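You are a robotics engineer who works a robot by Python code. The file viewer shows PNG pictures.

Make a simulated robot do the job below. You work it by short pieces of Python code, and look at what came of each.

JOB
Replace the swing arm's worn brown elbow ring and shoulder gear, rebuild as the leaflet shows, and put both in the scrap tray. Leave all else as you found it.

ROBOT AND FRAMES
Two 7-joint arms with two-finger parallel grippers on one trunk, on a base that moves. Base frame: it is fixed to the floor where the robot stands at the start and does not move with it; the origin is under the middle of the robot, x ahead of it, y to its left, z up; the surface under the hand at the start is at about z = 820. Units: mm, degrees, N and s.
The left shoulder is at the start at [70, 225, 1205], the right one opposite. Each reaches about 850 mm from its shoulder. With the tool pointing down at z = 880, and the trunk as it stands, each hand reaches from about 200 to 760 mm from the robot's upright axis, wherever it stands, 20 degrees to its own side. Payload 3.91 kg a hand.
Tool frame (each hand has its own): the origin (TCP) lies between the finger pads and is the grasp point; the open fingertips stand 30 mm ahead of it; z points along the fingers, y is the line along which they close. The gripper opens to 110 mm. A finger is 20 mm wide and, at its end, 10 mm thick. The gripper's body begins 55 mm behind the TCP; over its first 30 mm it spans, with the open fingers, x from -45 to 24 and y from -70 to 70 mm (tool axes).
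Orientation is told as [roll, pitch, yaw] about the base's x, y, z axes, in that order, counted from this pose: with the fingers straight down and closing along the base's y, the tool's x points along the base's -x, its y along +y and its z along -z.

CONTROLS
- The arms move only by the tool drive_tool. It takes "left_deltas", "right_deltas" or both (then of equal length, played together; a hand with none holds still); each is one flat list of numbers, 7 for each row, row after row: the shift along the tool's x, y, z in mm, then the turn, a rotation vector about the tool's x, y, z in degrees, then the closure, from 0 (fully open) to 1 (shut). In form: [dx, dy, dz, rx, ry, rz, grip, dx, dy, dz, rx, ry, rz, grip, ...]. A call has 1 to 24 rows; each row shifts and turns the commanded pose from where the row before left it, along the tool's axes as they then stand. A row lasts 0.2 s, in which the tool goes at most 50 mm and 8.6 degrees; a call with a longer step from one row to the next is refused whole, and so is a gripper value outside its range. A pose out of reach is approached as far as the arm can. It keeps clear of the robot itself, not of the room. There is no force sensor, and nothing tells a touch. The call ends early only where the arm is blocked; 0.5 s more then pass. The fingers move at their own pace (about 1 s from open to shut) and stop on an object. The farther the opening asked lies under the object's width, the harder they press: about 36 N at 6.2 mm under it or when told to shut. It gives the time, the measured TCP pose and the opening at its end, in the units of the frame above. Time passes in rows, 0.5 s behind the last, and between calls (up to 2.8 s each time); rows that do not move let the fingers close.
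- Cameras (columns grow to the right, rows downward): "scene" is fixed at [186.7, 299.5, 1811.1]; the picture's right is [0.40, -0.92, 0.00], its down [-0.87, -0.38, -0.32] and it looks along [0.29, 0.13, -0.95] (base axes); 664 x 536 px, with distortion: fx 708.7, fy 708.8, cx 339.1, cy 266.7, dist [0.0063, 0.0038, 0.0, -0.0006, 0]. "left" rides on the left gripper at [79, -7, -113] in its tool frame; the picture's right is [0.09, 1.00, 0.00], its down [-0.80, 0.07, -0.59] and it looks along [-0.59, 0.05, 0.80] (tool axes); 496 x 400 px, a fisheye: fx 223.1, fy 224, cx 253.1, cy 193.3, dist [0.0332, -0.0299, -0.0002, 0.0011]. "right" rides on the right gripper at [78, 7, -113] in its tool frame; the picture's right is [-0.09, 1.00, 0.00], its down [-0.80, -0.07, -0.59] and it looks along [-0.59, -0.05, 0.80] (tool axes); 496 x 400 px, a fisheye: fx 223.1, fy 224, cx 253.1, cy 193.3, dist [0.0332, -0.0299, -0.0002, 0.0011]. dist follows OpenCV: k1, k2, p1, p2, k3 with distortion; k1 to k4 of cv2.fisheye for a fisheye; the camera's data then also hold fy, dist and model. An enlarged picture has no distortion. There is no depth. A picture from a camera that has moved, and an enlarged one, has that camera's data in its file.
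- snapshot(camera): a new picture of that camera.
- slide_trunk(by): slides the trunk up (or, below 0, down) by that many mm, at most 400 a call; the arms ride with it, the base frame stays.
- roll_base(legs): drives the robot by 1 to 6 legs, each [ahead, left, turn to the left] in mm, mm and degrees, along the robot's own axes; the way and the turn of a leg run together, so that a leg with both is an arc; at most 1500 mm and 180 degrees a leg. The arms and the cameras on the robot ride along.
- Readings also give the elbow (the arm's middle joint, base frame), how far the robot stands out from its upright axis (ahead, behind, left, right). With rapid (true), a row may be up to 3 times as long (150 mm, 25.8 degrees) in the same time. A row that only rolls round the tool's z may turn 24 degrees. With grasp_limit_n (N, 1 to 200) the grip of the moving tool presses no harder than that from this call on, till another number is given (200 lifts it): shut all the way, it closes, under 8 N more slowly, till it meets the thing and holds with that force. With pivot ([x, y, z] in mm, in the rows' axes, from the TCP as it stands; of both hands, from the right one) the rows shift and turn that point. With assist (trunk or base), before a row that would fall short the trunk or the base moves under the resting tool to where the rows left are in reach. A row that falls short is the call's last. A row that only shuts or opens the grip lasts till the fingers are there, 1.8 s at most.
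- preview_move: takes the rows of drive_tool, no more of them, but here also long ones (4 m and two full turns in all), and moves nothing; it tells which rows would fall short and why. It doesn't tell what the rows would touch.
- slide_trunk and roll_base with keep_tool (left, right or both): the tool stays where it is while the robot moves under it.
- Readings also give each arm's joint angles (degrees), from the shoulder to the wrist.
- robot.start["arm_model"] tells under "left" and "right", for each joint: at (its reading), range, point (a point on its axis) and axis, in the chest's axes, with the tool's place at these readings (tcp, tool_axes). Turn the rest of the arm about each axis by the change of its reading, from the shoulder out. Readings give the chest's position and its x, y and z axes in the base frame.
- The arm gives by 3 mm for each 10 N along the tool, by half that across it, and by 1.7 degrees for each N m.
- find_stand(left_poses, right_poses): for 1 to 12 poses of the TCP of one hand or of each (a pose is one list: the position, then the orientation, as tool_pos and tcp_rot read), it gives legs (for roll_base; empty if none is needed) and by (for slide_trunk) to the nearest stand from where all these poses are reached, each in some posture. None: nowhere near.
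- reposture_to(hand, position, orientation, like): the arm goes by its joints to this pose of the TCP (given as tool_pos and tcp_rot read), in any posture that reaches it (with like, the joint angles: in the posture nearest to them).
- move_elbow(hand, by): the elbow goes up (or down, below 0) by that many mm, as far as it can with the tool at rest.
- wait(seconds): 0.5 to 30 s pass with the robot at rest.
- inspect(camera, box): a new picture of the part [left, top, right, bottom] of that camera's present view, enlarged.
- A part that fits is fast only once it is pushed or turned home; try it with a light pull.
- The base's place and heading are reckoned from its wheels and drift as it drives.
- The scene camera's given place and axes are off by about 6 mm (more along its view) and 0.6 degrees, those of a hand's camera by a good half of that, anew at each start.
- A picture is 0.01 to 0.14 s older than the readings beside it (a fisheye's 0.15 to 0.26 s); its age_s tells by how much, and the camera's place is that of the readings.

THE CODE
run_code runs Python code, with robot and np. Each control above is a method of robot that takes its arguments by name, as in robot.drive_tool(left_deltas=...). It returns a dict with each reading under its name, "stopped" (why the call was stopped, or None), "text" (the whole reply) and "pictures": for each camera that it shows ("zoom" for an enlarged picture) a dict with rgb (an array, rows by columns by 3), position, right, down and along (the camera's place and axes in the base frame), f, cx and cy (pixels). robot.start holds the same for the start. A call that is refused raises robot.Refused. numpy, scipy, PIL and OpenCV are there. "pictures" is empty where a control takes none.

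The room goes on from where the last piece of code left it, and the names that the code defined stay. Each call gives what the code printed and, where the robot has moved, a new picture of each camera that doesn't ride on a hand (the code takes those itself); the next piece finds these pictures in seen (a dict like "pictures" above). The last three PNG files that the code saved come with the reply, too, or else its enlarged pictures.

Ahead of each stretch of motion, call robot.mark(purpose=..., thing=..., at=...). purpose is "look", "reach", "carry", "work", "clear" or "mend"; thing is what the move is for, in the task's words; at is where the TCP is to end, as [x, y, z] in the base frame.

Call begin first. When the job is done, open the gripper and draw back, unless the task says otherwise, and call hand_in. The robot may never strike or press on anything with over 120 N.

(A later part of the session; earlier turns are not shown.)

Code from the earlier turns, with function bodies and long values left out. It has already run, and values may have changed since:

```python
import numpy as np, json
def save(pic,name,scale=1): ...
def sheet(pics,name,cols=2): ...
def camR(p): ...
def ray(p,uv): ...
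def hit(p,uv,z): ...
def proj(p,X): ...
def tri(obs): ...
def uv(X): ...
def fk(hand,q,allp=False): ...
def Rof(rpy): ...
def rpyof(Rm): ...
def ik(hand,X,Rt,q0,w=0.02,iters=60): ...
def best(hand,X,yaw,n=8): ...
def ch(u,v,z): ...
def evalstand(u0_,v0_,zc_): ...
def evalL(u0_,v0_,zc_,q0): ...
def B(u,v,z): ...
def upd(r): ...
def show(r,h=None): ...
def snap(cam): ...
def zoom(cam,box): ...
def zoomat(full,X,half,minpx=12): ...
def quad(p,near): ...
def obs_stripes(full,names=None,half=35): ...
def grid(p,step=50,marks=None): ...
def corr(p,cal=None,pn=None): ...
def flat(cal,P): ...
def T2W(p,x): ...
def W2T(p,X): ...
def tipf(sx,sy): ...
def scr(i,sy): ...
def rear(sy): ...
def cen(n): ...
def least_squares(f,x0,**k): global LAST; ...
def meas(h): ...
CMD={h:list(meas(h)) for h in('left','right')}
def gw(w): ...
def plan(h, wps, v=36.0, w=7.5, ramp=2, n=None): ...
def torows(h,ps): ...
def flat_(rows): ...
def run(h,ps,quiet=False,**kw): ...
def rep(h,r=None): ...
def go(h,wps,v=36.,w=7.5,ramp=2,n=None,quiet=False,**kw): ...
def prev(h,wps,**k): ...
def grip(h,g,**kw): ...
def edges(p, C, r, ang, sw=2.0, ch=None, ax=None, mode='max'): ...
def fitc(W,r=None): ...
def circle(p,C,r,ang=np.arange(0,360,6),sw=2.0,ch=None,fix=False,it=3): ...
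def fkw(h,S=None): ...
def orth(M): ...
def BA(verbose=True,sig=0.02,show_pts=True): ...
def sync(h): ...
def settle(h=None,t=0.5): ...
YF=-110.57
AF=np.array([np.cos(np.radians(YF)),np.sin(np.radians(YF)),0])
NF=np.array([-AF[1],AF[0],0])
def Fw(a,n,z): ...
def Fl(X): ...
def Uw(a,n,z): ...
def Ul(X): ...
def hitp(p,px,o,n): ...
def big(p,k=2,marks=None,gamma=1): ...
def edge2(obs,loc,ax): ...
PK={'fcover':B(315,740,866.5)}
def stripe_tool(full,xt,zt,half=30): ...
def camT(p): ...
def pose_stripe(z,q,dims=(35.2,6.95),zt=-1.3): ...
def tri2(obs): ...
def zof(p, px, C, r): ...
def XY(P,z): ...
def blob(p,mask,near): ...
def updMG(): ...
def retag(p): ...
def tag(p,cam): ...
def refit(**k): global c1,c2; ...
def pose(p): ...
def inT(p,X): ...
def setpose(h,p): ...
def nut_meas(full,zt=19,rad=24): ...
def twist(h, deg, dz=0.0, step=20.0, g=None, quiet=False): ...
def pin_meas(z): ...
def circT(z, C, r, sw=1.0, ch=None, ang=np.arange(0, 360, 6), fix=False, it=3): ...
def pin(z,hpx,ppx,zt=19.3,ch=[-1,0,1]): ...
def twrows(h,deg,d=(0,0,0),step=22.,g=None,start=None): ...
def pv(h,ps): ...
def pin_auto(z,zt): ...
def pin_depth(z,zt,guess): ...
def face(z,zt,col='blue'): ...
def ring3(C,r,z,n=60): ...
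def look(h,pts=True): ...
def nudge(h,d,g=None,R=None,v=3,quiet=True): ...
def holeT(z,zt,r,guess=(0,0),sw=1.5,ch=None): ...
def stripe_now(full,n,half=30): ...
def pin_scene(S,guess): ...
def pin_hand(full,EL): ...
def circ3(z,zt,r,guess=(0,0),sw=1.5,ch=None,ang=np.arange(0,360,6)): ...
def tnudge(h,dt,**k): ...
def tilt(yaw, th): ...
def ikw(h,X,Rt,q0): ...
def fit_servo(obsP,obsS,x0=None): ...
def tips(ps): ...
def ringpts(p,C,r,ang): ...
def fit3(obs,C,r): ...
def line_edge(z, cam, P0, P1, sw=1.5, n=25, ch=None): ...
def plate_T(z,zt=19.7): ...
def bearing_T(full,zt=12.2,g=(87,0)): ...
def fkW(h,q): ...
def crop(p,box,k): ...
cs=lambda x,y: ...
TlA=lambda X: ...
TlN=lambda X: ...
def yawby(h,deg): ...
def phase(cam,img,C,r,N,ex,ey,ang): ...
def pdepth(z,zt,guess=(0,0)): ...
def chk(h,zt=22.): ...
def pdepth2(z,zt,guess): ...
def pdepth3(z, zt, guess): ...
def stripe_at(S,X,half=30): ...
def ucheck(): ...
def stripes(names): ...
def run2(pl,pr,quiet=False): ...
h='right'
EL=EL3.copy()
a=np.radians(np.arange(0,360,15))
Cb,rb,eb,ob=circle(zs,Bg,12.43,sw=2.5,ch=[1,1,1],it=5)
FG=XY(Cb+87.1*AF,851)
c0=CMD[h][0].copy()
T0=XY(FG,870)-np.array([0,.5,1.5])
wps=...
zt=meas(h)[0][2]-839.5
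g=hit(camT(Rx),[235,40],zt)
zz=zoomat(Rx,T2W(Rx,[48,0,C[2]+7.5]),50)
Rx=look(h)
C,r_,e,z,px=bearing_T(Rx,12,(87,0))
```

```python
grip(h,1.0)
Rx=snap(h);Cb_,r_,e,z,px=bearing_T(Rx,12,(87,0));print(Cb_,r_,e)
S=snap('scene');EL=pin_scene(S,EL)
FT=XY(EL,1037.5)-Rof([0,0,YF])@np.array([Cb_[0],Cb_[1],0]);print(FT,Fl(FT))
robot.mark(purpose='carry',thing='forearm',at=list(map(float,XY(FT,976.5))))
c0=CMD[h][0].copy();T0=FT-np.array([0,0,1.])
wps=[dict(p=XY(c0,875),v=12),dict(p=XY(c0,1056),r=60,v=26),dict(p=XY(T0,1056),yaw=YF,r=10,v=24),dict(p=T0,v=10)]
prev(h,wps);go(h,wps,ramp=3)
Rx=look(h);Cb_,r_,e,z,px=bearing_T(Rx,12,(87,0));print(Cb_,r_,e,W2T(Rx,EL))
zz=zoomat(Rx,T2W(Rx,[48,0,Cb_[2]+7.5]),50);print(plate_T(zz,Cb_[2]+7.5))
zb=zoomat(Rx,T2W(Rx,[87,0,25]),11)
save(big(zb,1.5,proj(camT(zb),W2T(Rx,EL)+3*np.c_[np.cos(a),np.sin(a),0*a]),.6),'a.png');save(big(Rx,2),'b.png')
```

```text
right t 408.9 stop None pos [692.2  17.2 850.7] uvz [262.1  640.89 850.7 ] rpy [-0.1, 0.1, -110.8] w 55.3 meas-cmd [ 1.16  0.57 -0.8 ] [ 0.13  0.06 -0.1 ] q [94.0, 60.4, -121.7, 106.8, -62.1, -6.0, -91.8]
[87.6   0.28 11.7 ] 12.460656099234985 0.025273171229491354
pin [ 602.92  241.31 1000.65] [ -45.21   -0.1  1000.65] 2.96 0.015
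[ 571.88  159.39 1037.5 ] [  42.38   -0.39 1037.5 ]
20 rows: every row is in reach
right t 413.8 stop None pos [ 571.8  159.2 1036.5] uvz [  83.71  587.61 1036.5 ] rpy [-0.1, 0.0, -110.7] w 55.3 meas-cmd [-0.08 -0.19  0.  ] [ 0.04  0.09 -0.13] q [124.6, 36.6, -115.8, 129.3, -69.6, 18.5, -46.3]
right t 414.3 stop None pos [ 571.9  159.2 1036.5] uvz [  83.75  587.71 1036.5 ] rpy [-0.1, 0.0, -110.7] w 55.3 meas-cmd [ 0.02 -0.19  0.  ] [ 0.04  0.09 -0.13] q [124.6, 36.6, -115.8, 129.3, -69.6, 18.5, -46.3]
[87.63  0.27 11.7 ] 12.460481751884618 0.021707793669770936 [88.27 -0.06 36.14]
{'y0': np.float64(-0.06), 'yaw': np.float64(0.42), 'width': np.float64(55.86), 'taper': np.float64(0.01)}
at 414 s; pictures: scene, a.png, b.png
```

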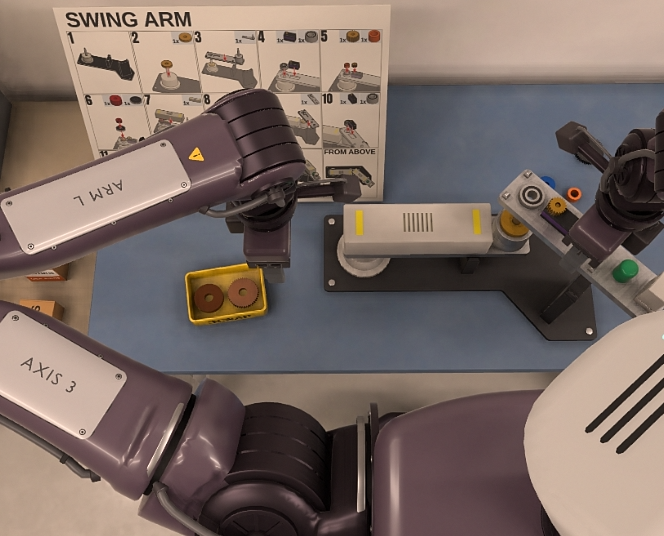

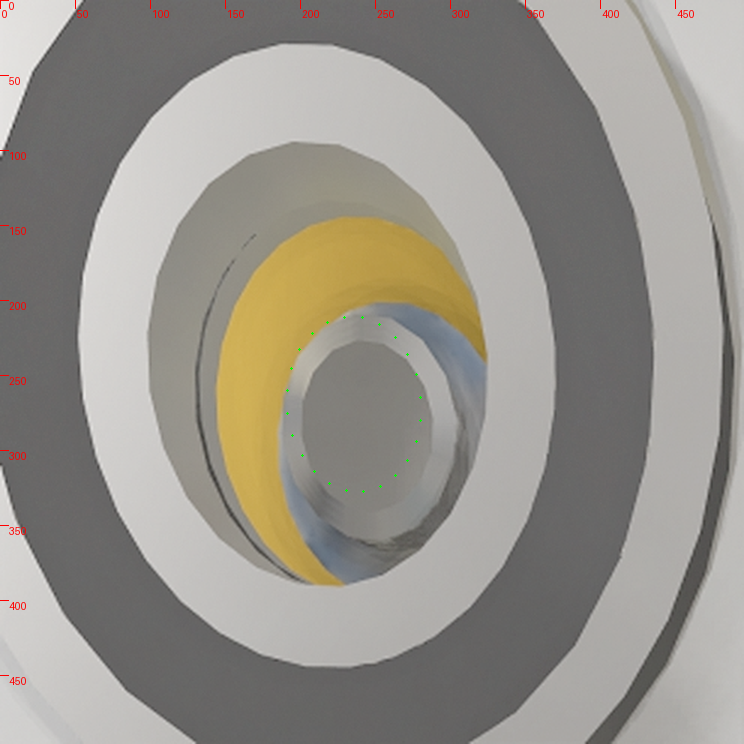

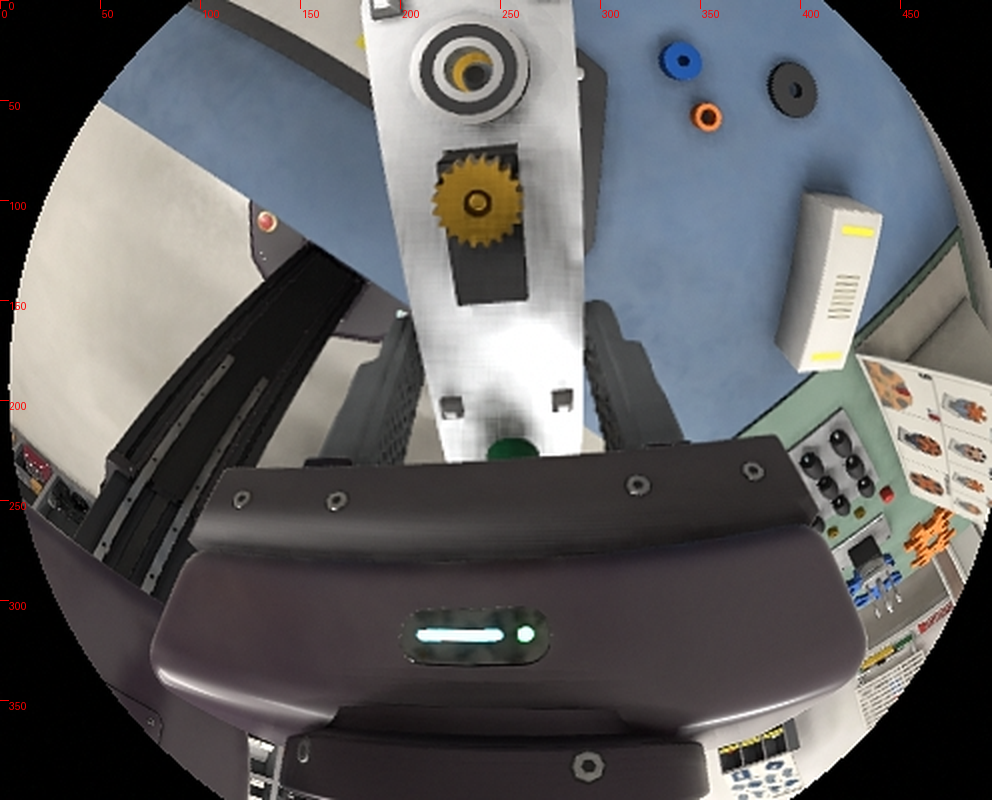

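```python
c0=CMD[h][0].copy();R1=yawby(h,.35);d=.53*NF+CMD[h][1]@np.array([0,.2,0])
go(h,[dict(p=c0+d+[0,0,-3],R=R1),dict(p=c0+d+[0,0,-20])],v=5,ramp=1.5)
def fcheck():
    Rx=look(h);Cb_,r_,e,z,px=bearing_T(Rx,11.7,(87.6,0.3));print('bearing',Cb_,round(r_,2),round(e,3))
    G=W2T(Rx,EL);zb=zoomat(Rx,T2W(Rx,[87.6,0.3,(G[2]+11.7)/2]),16)
    Pt,rp,ep,o1=circT(zb,[87.6,.3,G[2]],2.96,.9,it=4);print('pin',G,Pt,round(rp,2),round(ep,3))
    zz=zoomat(Rx,T2W(Rx,[48,0,Cb_[2]+7.5]),50);print(plate_T(zz,Cb_[2]+7.5))
    zg=zoomat(Rx,T2W(Rx,[-20,0,35]),50)
    save({'rgb':np.hstack([big(zb,1.5,o1,.7)['rgb'],big(zg,1.5,None,.6)['rgb']])},'a.png');return Rx,zg
Rx,zg=fcheck()
```

```text
right t 415.9 stop None pos [ 572.8  158.8 1014.6] uvz [  84.48  588.37 1014.6 ] rpy [0.2, 0.3, -110.2] w 55.3 meas-cmd [ 0.24 -0.34 -1.9 ] [ 0.21 -0.29  0.02] q [122.0, 36.1, -117.4, 129.2, -68.2, 14.5, -46.9]
right t 416.4 stop None pos [ 572.7  158.7 1014.7] uvz [  84.53  588.24 1014.7 ] rpy [0.2, 0.3, -110.2] w 55.3 meas-cmd [ 0.14 -0.44 -1.8 ] [ 0.21 -0.29  0.02] q [122.0, 36.1, -117.4, 129.2, -68.2, 14.5, -46.8]
bearing [87.62  0.26 11.72] 12.43 0.024
pin [87.54 -0.14 15.12] [87.65  0.38 15.12] 2.93 0.015
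{'y0': np.float64(-0.07), 'yaw': np.float64(0.43), 'width': np.float64(55.86), 'taper': np.float64(0.02)}
at 416 s; pictures: scene, a.png
```

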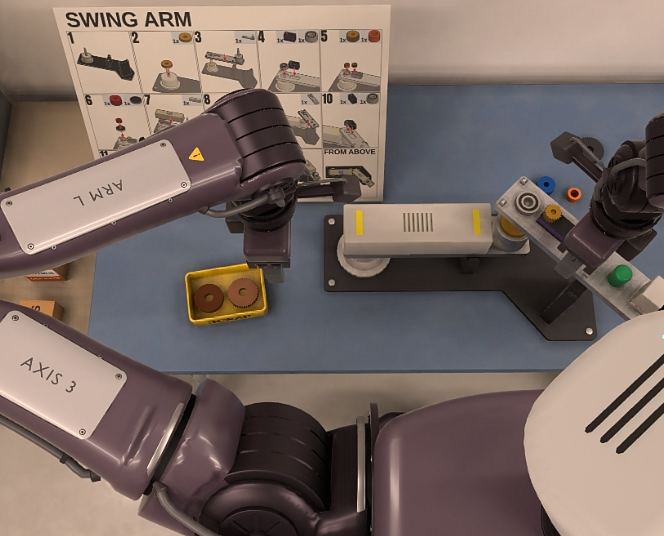

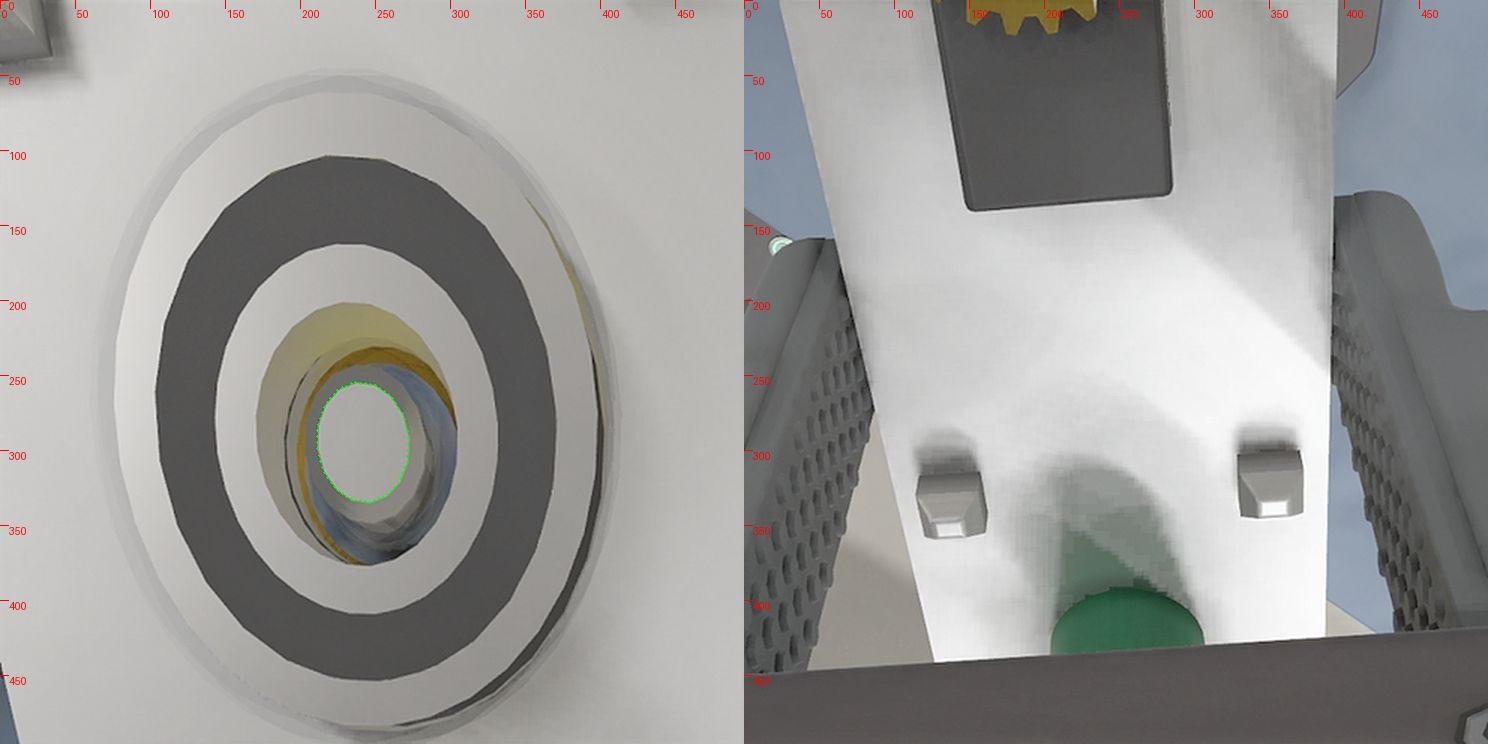

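```python
nudge(h,[0,0,-26],v=4.5,quiet=False)
Rx,zg=fcheck()
S=snap('scene');zs=zoomat(S,Fw(70,0,950),55);save(big(zs,1.5,None,.6),'b.png')
```

```text
right t 418.1 stop None pos [571.5 158.5 989.7] uvz [ 84.23 587.06 989.7 ] rpy [0.2, 0.3, -110.2] w 55.3 meas-cmd [-1.06 -0.64 -0.8 ] [ 0.21 -0.29  0.02] q [118.5, 35.1, -119.3, 128.4, -66.5, 10.2, -47.1]
right t 418.6 stop None pos [571.8 158.1 989.7] uvz [ 84.72 587.17 989.7 ] rpy [0.2, 0.1, -110.0] w 55.3 meas-cmd [-0.76 -1.04 -0.8 ] [ 0.03 -0.22  0.22] q [118.5, 35.3, -119.4, 128.4, -66.5, 10.2, -47.3]
bearing [87.66  0.57 11.64] 12.44 0.026
pin [ 88.53   0.26 -10.13] [ 87.88   0.93 -10.13] 2.92 0.013
{'y0': np.float64(-0.05), 'yaw': np.float64(0.41), 'width': np.float64(55.83), 'taper': np.float64(-0.01)}
at 419 s; pictures: scene, a.png, b.png
```

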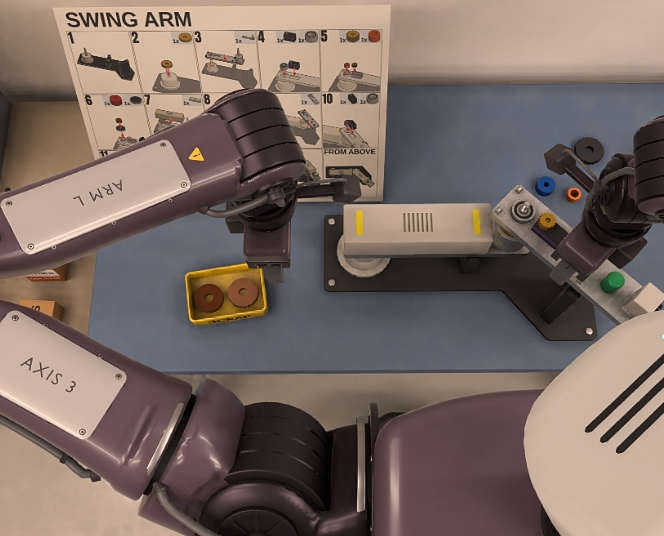

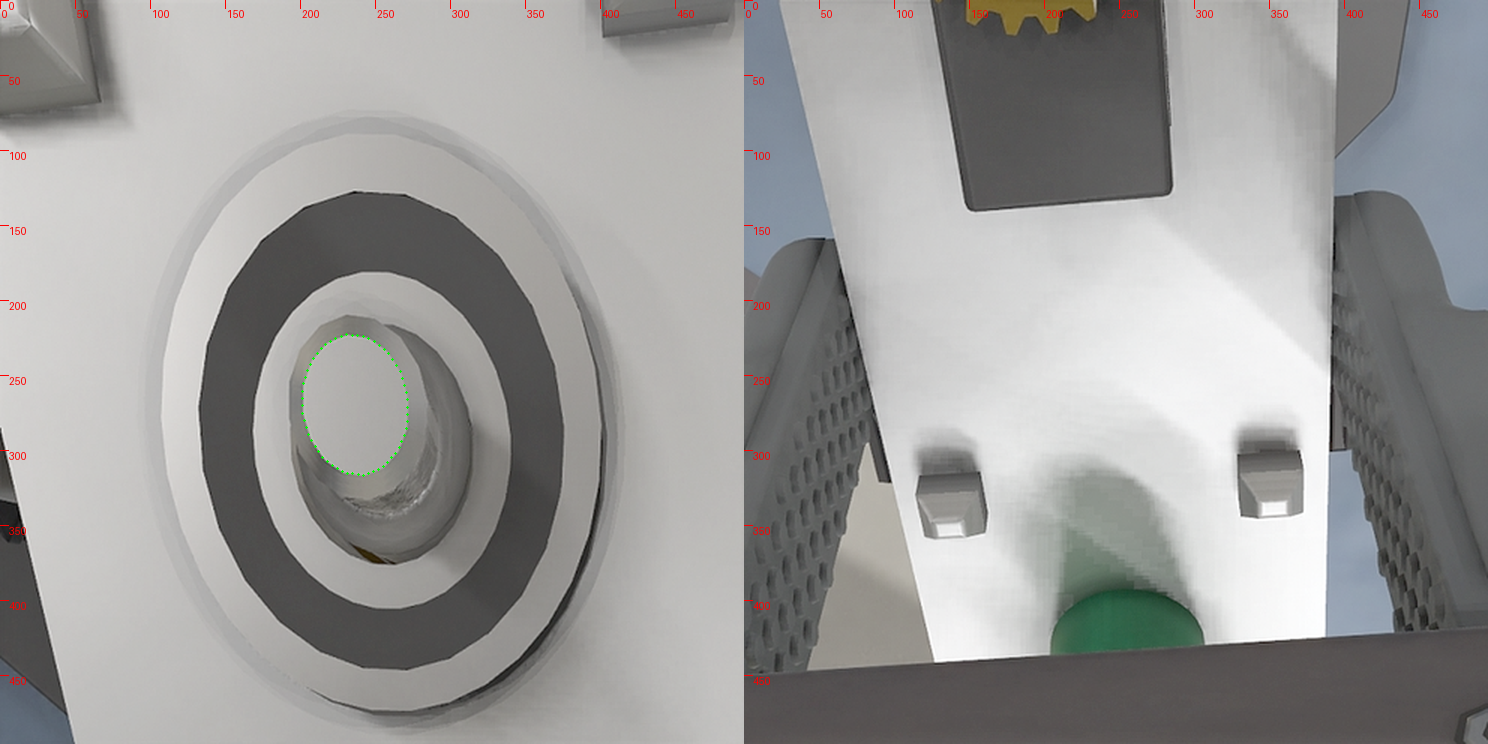

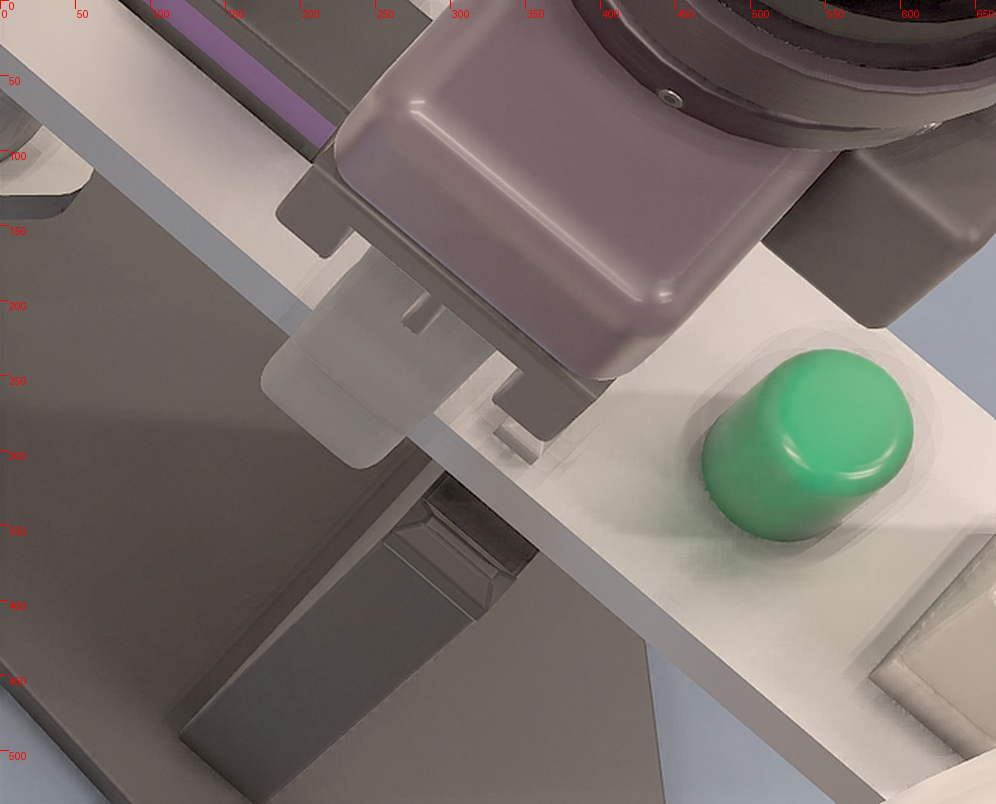

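```python
zL=zoomat(Rx,T2W(Rx,[-35,-32,42]),14);zR=zoomat(Rx,T2W(Rx,[-35,32,42]),14)
save({'rgb':np.hstack([big(zL,1.5,None,.5)['rgb'],big(zR,1.5,None,.5)['rgb']])},'a.png')
for d_ in(38,42,46): print(d_,hit(camT(zg),[[(878-744)/1.5,480/1.5],[(1350-744)/1.5,449/1.5]],d_))
```

```text
38 [[-33.95 -35.51  38.  ]
 [-34.55  33.64  38.  ]]
42 [[-36.98 -36.72  42.  ]
 [-37.59  34.3   42.  ]]
46 [[-40.01 -37.93  46.  ]
 [-40.64  34.96  46.  ]]
at 419 s; pictures: a.png
```

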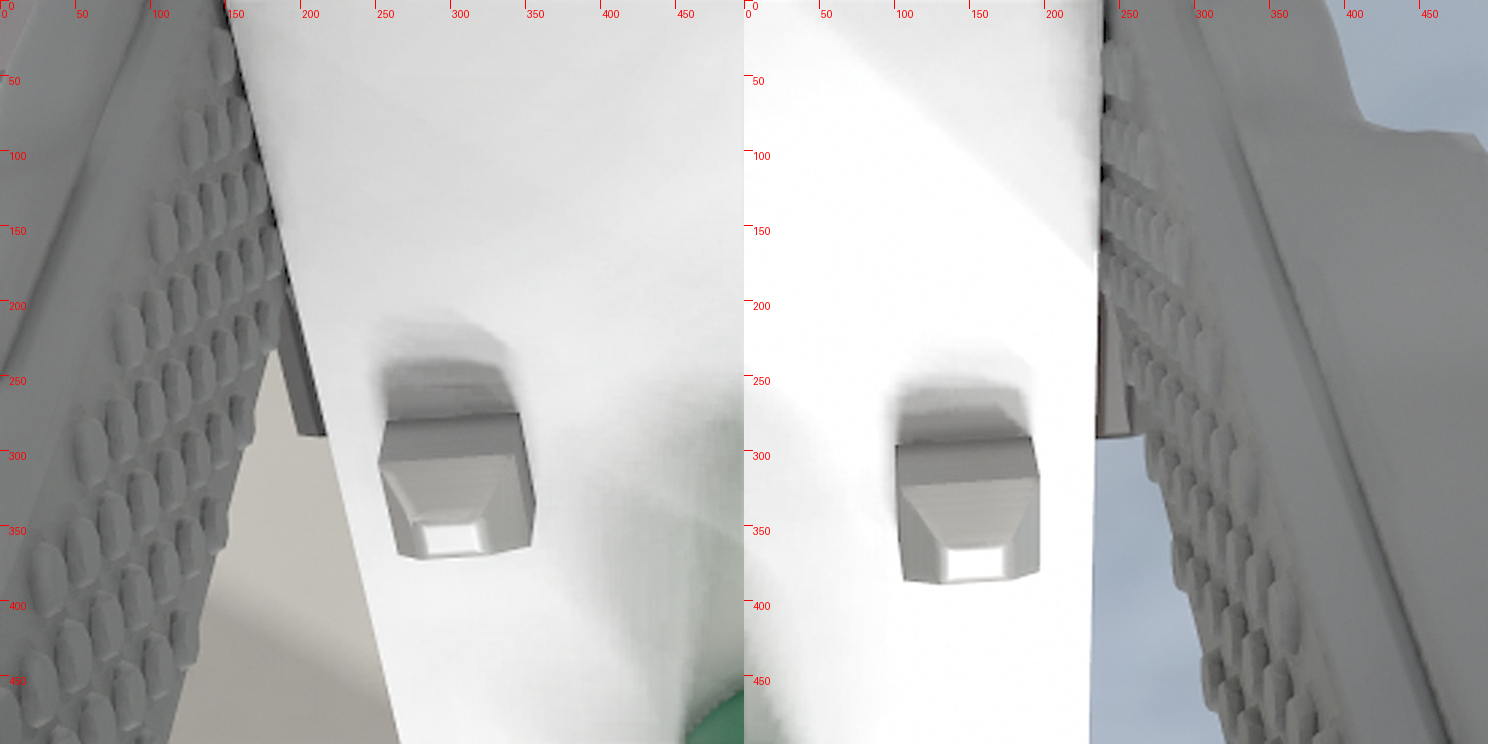

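```python
print(hit(camT(zL),[199,290],38),hit(camT(zR),[256,289],38))
c0=CMD[h][0].copy();R1=yawby(h,-.3);d=-.46*NF+CMD[h][1]@np.array([.2,.4,0])
robot.mark(purpose='work',thing='forearm',at=list(map(float,XY(FT,976))))
go(h,[dict(p=c0+d+[0,0,-2.5],R=R1),dict(p=c0+d+[0,0,-15.5])],v=2.8,ramp=1)
Rx,zg=fcheck()
S=snap('scene');zs=zoomat(S,Fw(70,0,950),55);zs2=zoomat(S,Fw(-45,0,950),55);save({'rgb':np.hstack([big(zs,1.3,None,.6)['rgb'],big(zs2,1.3,None,.7)['rgb']])},'b.png')
```

```text
[-34.27 -35.47  38.  ] [-34.41  32.74  38.  ]
right t 420.2 stop None pos [571.9 159.  974.9] uvz [ 83.93 587.63 974.9 ] rpy [0.1, 0.1, -110.3] w 55.3 meas-cmd [-0.67 -0.35 -0.1 ] [ 0.06 -0.13  0.22] q [116.3, 34.6, -120.5, 127.5, -65.4, 7.8, -47.7]
right t 420.7 stop None pos [571.9 159.  974.9] uvz [ 83.93 587.63 974.9 ] rpy [0.1, 0.1, -110.3] w 55.3 meas-cmd [-0.67 -0.35 -0.1 ] [ 0.06 -0.13  0.22] q [116.3, 34.6, -120.5, 127.5, -65.4, 7.8, -47.7]
bearing [87.86  0.55 11.68] 12.43 0.021
pin [ 88.36   0.39 -25.22] [ 87.73   0.74 -25.22] 2.93 0.013
{'y0': np.float64(-0.05), 'yaw': np.float64(0.41), 'width': np.float64(55.84), 'taper': np.float64(-0.02)}
at 421 s; pictures: scene, a.png, b.png
```

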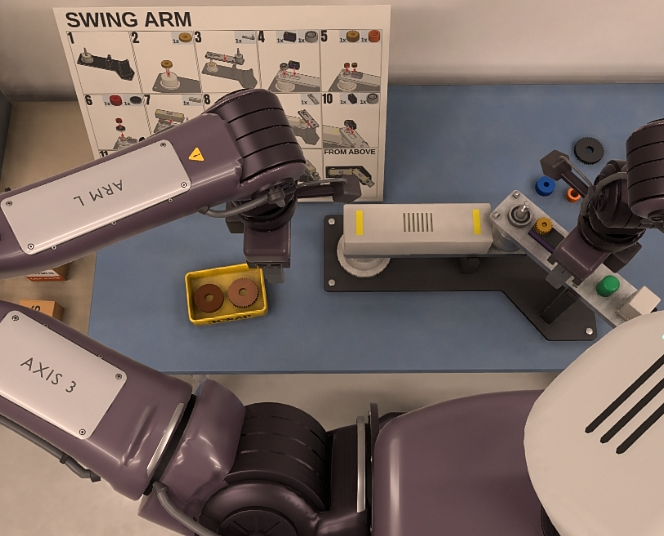

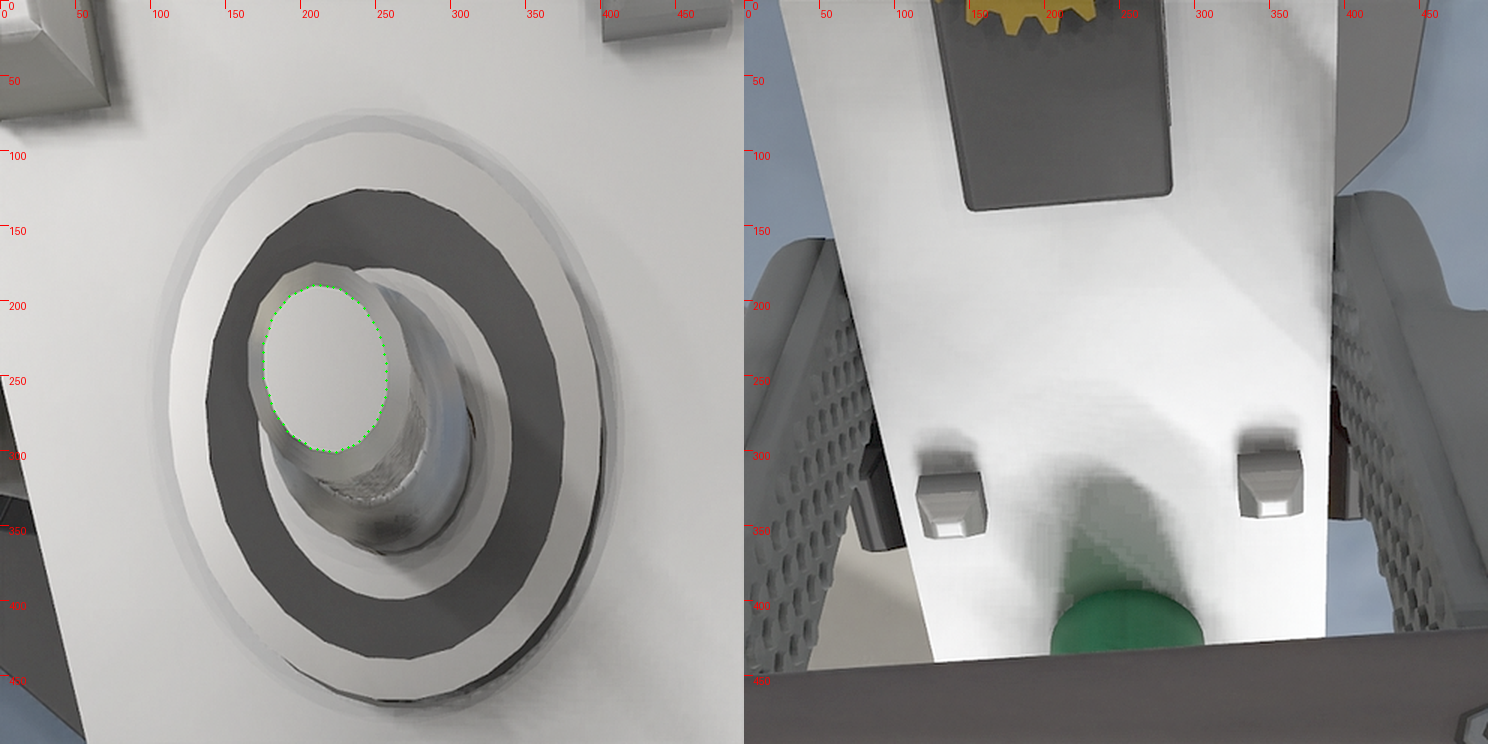

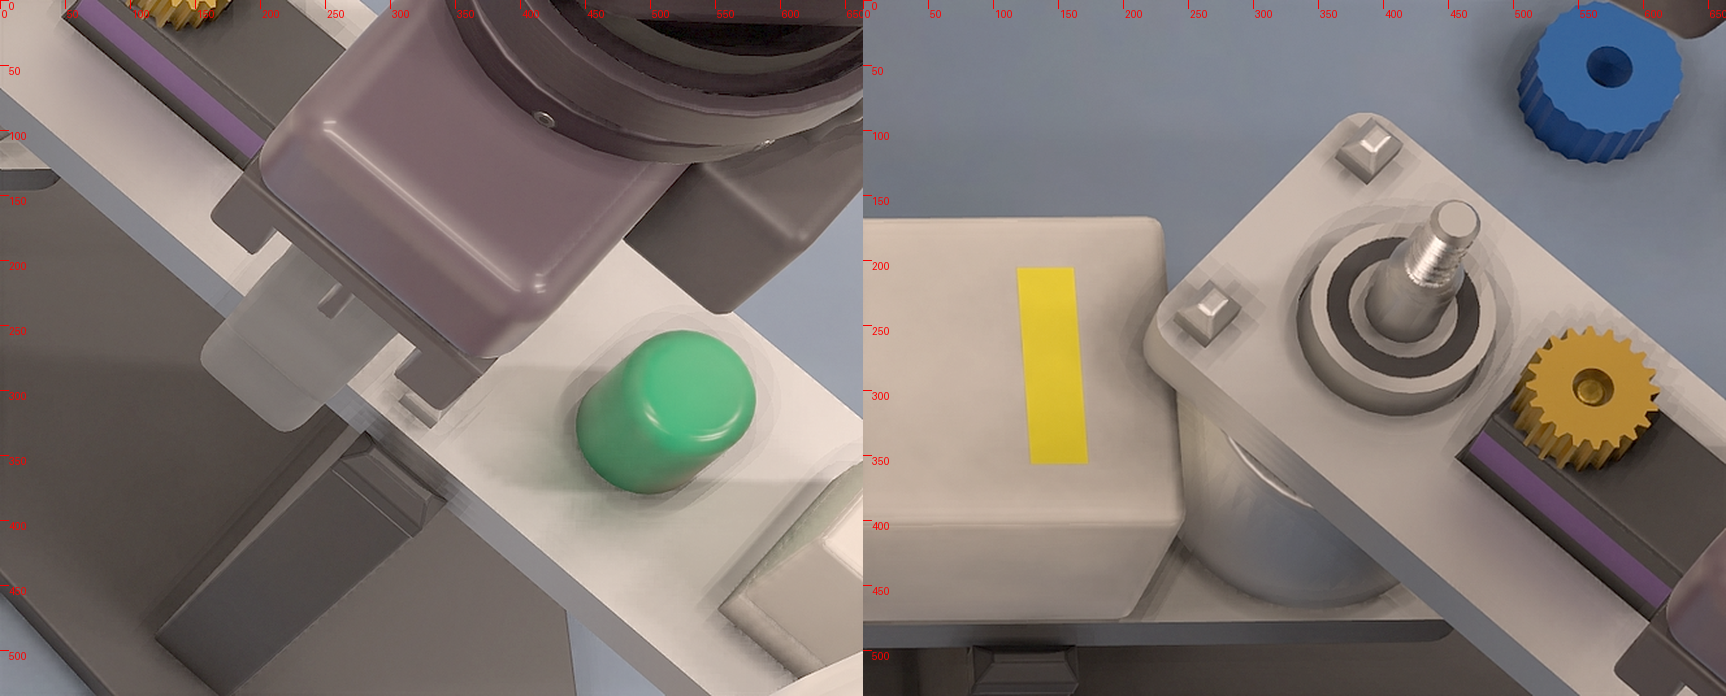

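```python
nudge(h,[0,0,-3.5],v=1.8,quiet=False)
Rx,zg=fcheck()
```

```text
right t 421.4 stop None pos [572.  159.1 974.7] uvz [ 83.88 587.76 974.7 ] rpy [-0.1, 0.1, -110.1] w 55.3 meas-cmd [-0.57 -0.25  3.2 ] [0.13 0.06 0.42] q [116.1, 34.6, -120.5, 127.2, -65.3, 8.0, -48.1]
right t 421.9 stop None pos [572.  159.1 974.7] uvz [ 83.88 587.76 974.7 ] rpy [-0.1, 0.1, -110.1] w 55.3 meas-cmd [-0.57 -0.25  3.2 ] [0.13 0.06 0.42] q [116.1, 34.7, -120.6, 127.2, -65.3, 8.0, -48.1]
bearing [87.86  0.55 11.69] 12.43 0.02
pin [ 87.71   0.83 -24.74] [ 87.7    0.59 -24.74] 2.95 0.015
{'y0': np.float64(-0.05), 'yaw': np.float64(0.41), 'width': np.float64(55.85), 'taper': np.float64(-0.02)}
at 422 s; pictures: scene, a.png
```

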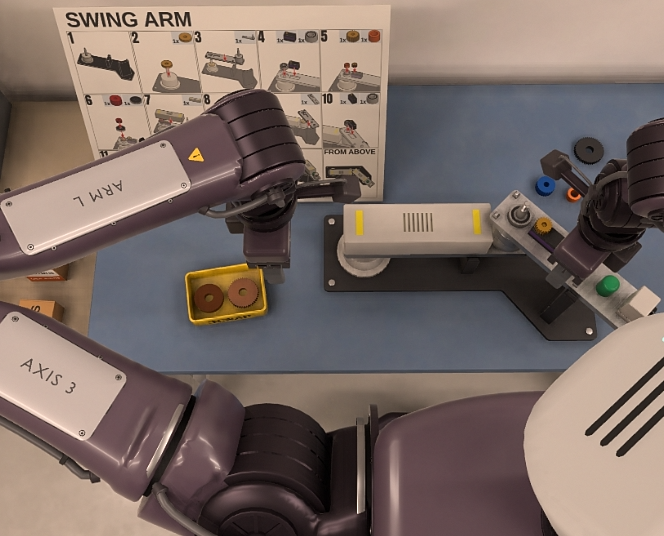

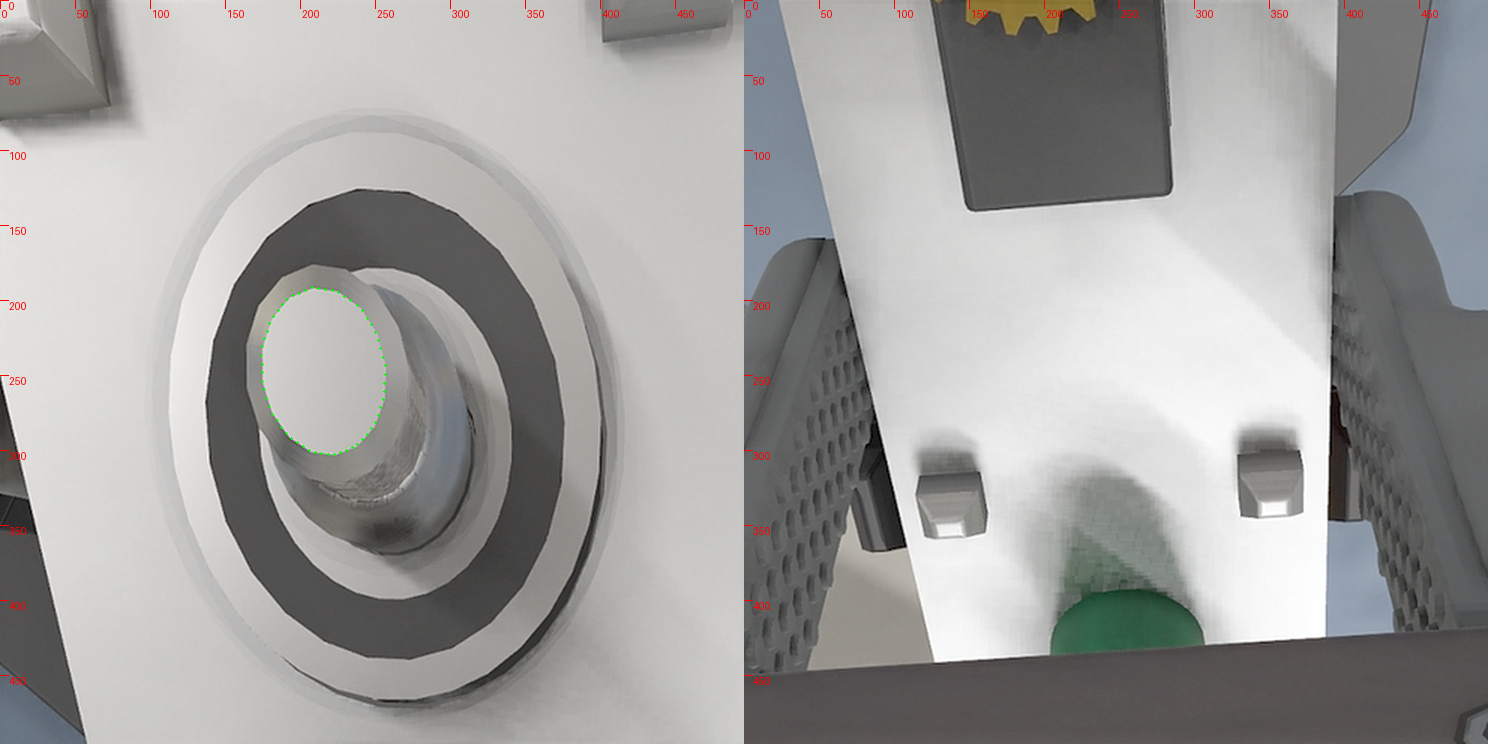

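```python
robot.mark(purpose='clear',thing='forearm',at=list(map(float,XY(FT,1040))))
nudge(h,[0,0,3.3],v=3)
grip(h,gw(70))
S=snap('scene');SP=XY(PK['spacer'],832);zs=zoomat(S,SP,16);save(big(zs),'a.png') if False else None
c0=CMD[h][0].copy();T0=XY(SP,872)-np.array([.5,.3,0])
robot.mark(purpose='reach',thing='orange spacer',at=list(map(float,XY(SP,852))))
wps=[dict(p=XY(c0,1045),r=20,v=22),dict(p=XY(T0,1035),yaw=YF,r=55,g=gw(40)),dict(p=XY(T0,930),g=gw(34)),dict(p=T0,v=26)]
ps=plan(h,wps);print([tuple(np.round(Fl(p[0])).astype(int).tolist()) for p in ps])
go(h,wps)
Rx=look(h);zx=nut_meas(Rx,40,20);zt=meas(h)[0][2]-832
C3,rg,eg,o2=circ3(zx,zt,6.35,guess=W2T(Rx,SP)[:2],sw=2.2,ch=[1,0,-1]);print(zt,W2T(Rx,SP),C3,rg,eg)
save(big(zx,1.5,o2,.7),'a.png')
```

```text
right t 423.7 stop None pos [572.  158.9 974.2] uvz [ 84.06 587.68 974.2 ] rpy [0.1, 0.1, -110.2] w 69.7 meas-cmd [-0.57 -0.45 -0.6 ] [ 0.06 -0.13  0.32] q [116.0, 34.7, -120.6, 127.3, -65.3, 7.8, -48.0]
[(42, 0, 980), (42, 0, 997), (42, 0, 1019), (40, 5, 1040), (27, 35, 1043), (13, 68, 1040), (-2, 101, 1038), (-15, 131, 1025), (-21, 146, 994), (-22, 146, 958), (-22, 146, 924), (-22, 146, 898), (-22, 146, 878), (-22, 146, 872)]
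right t 427.2 stop None pos [730.  168.4 869.8] uvz [138.78 736.2  869.8 ] rpy [0.2, 0.2, -110.5] w 33.7 meas-cmd [-1.63  0.69 -2.2 ] [ 0.12 -0.26  0.07] q [99.3, 29.5, -126.3, 89.2, -58.1, 8.0, -76.7]
right t 427.7 stop None pos [730.3 168.3 869.8] uvz [139.   736.44 869.8 ] rpy [0.2, 0.2, -110.5] w 33.7 meas-cmd [-1.33  0.59 -2.2 ] [ 0.12 -0.26  0.07] q [99.3, 29.5, -126.3, 89.2, -58.1, 8.0, -76.7]
37.799999999999955 [-0.79  1.84 38.2 ] [ 0.16  2.94 39.2 ] 6.290485576411764 0.014868491811500295
at 428 s; pictures: scene, a.png
```

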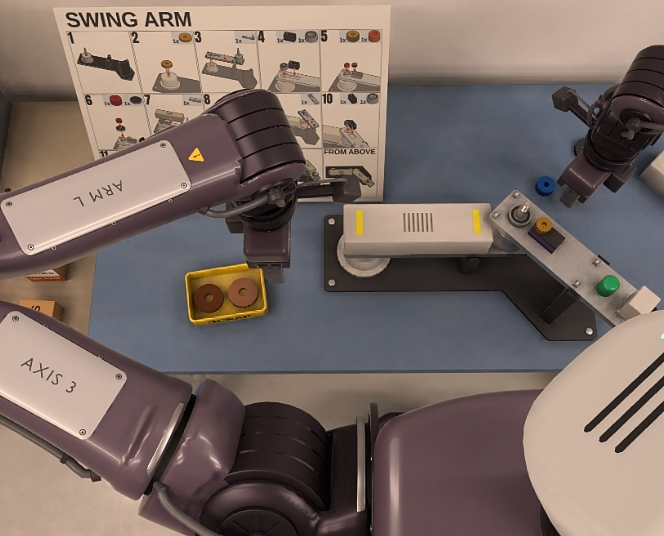

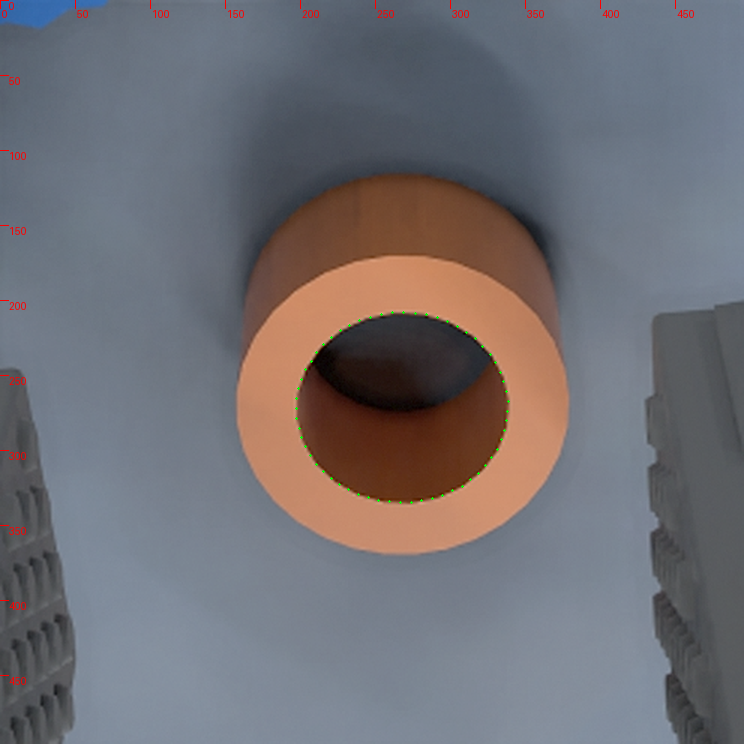

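```python
c0=CMD[h][0].copy();d=CMD[h][1]@np.array([.3,2.9,18.0])
go(h,[dict(p=c0+d*[1,1,.5]),dict(p=c0+d)],v=7,ramp=1)
grip(h,1.0)
Rx=snap(h);zx=nut_meas(Rx,21,16)
SPt,rg,eg,o2=circ3(zx,21,6.35,sw=2,ch=[1,0,-1]);print(SPt,rg,eg)
S=snap('scene');EL=pin_scene(S,EL)
```

```text
right t 428.8 stop None pos [732.6 167.9 853.9] uvz [140.29 738.38 853.9 ] rpy [0.2, 0.2, -110.5] w 33.7 meas-cmd [-1.85  0.93 -0.1 ] [ 0.12 -0.26  0.07] q [97.1, 28.7, -126.9, 87.1, -56.5, 7.3, -77.6]
right t 429.8 stop None pos [732.9 167.6 854.3] uvz [140.68 738.54 854.3 ] rpy [0.2, 0.1, -110.5] w 18.8 meas-cmd [-1.55  0.63  0.3 ] [ 0.02 -0.22  0.07] q [97.2, 28.7, -126.9, 87.1, -56.6, 7.4, -77.7]
[ 0.91  0.01 21.73] 6.314921880501706 0.017805434866366987
pin [ 602.91  241.24 1000.65] [ -45.15   -0.08 1000.65] 2.95 0.011
at 430 s; pictures: scene, 1013_zoom.png, 1015_zoom.png
```

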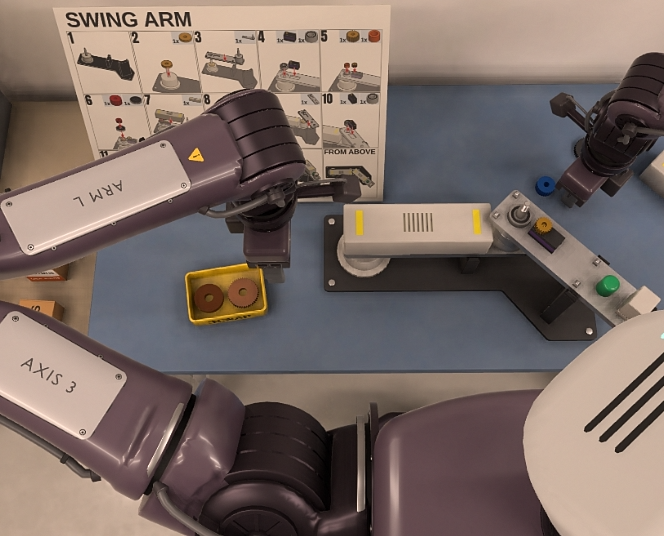

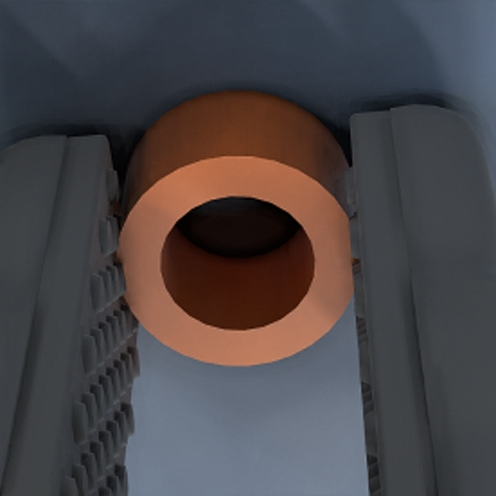

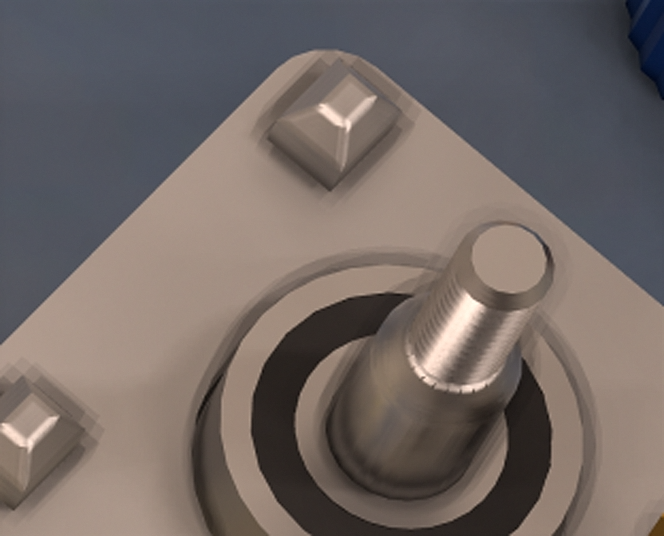

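```python
robot.mark(purpose='carry',thing='orange spacer',at=list(map(float,XY(EL,998))))
c0=CMD[h][0].copy();T0=XY(EL,1037.4)-CMD[h][1]@np.array([SPt[0],SPt[1],0])-np.array([-.6,0,0])
wps=[dict(p=XY(c0,880),v=20),dict(p=XY(c0,1058),r=65),dict(p=XY(T0,1058),r=12),dict(p=T0,v=14)]
go(h,wps)
Rx=look(h);zx=nut_meas(Rx,40,24);PinT=W2T(Rx,EL)
C3,rg,eg,o2=circ3(zx,21.7,6.35,guess=SPt[:2],sw=1,ch=[1,0,-1]);print(C3,'pin by readings',PinT)
Bt=W2T(Rx,XY(EL,964.3));zb=zoomat(Rx,XY(EL,964.3),18);Cb2,rb,eb,ob=circT(zb,Bt,12.43,1.8,ch=[1,1,1],ang=np.r_[-75:76:4],fix=True,it=4);print('bearing',Bt,Cb2,eb)
save({'rgb':np.hstack([big(zx,1.5,proj(camT(zx),PinT+3*np.c_[np.cos(a),np.sin(a),0*a]),.6)['rgb'],big(zb,1.5,ob,.8)['rgb']])},'a.png')
```

```text
right t 432.9 stop None pos [ 603.5  238.9 1038.3] uvz [  23.44  648.64 1038.3 ] rpy [-0.1, 0.0, -110.5] w 18.8 meas-cmd [ 0.31 -1.49  0.9 ] [0.04 0.09 0.07] q [121.0, 22.1, -114.9, 111.4, -68.0, 22.0, -49.1]
right t 433.4 stop None pos [ 603.6  239.1 1038.3] uvz [  23.29  648.81 1038.3 ] rpy [-0.1, 0.0, -110.5] w 18.8 meas-cmd [ 0.41 -1.29  0.9 ] [0.04 0.09 0.07] q [121.0, 22.1, -114.9, 111.3, -68.0, 22.0, -49.1]
[ 1.05  0.03 21.48] pin by readings [ 1.22 -1.16 36.98]
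bearing [ 1.24 -1.13 73.33] [ 1.59 -0.61 73.33] 0.029516224853864514
at 433 s; pictures: scene, a.png
```

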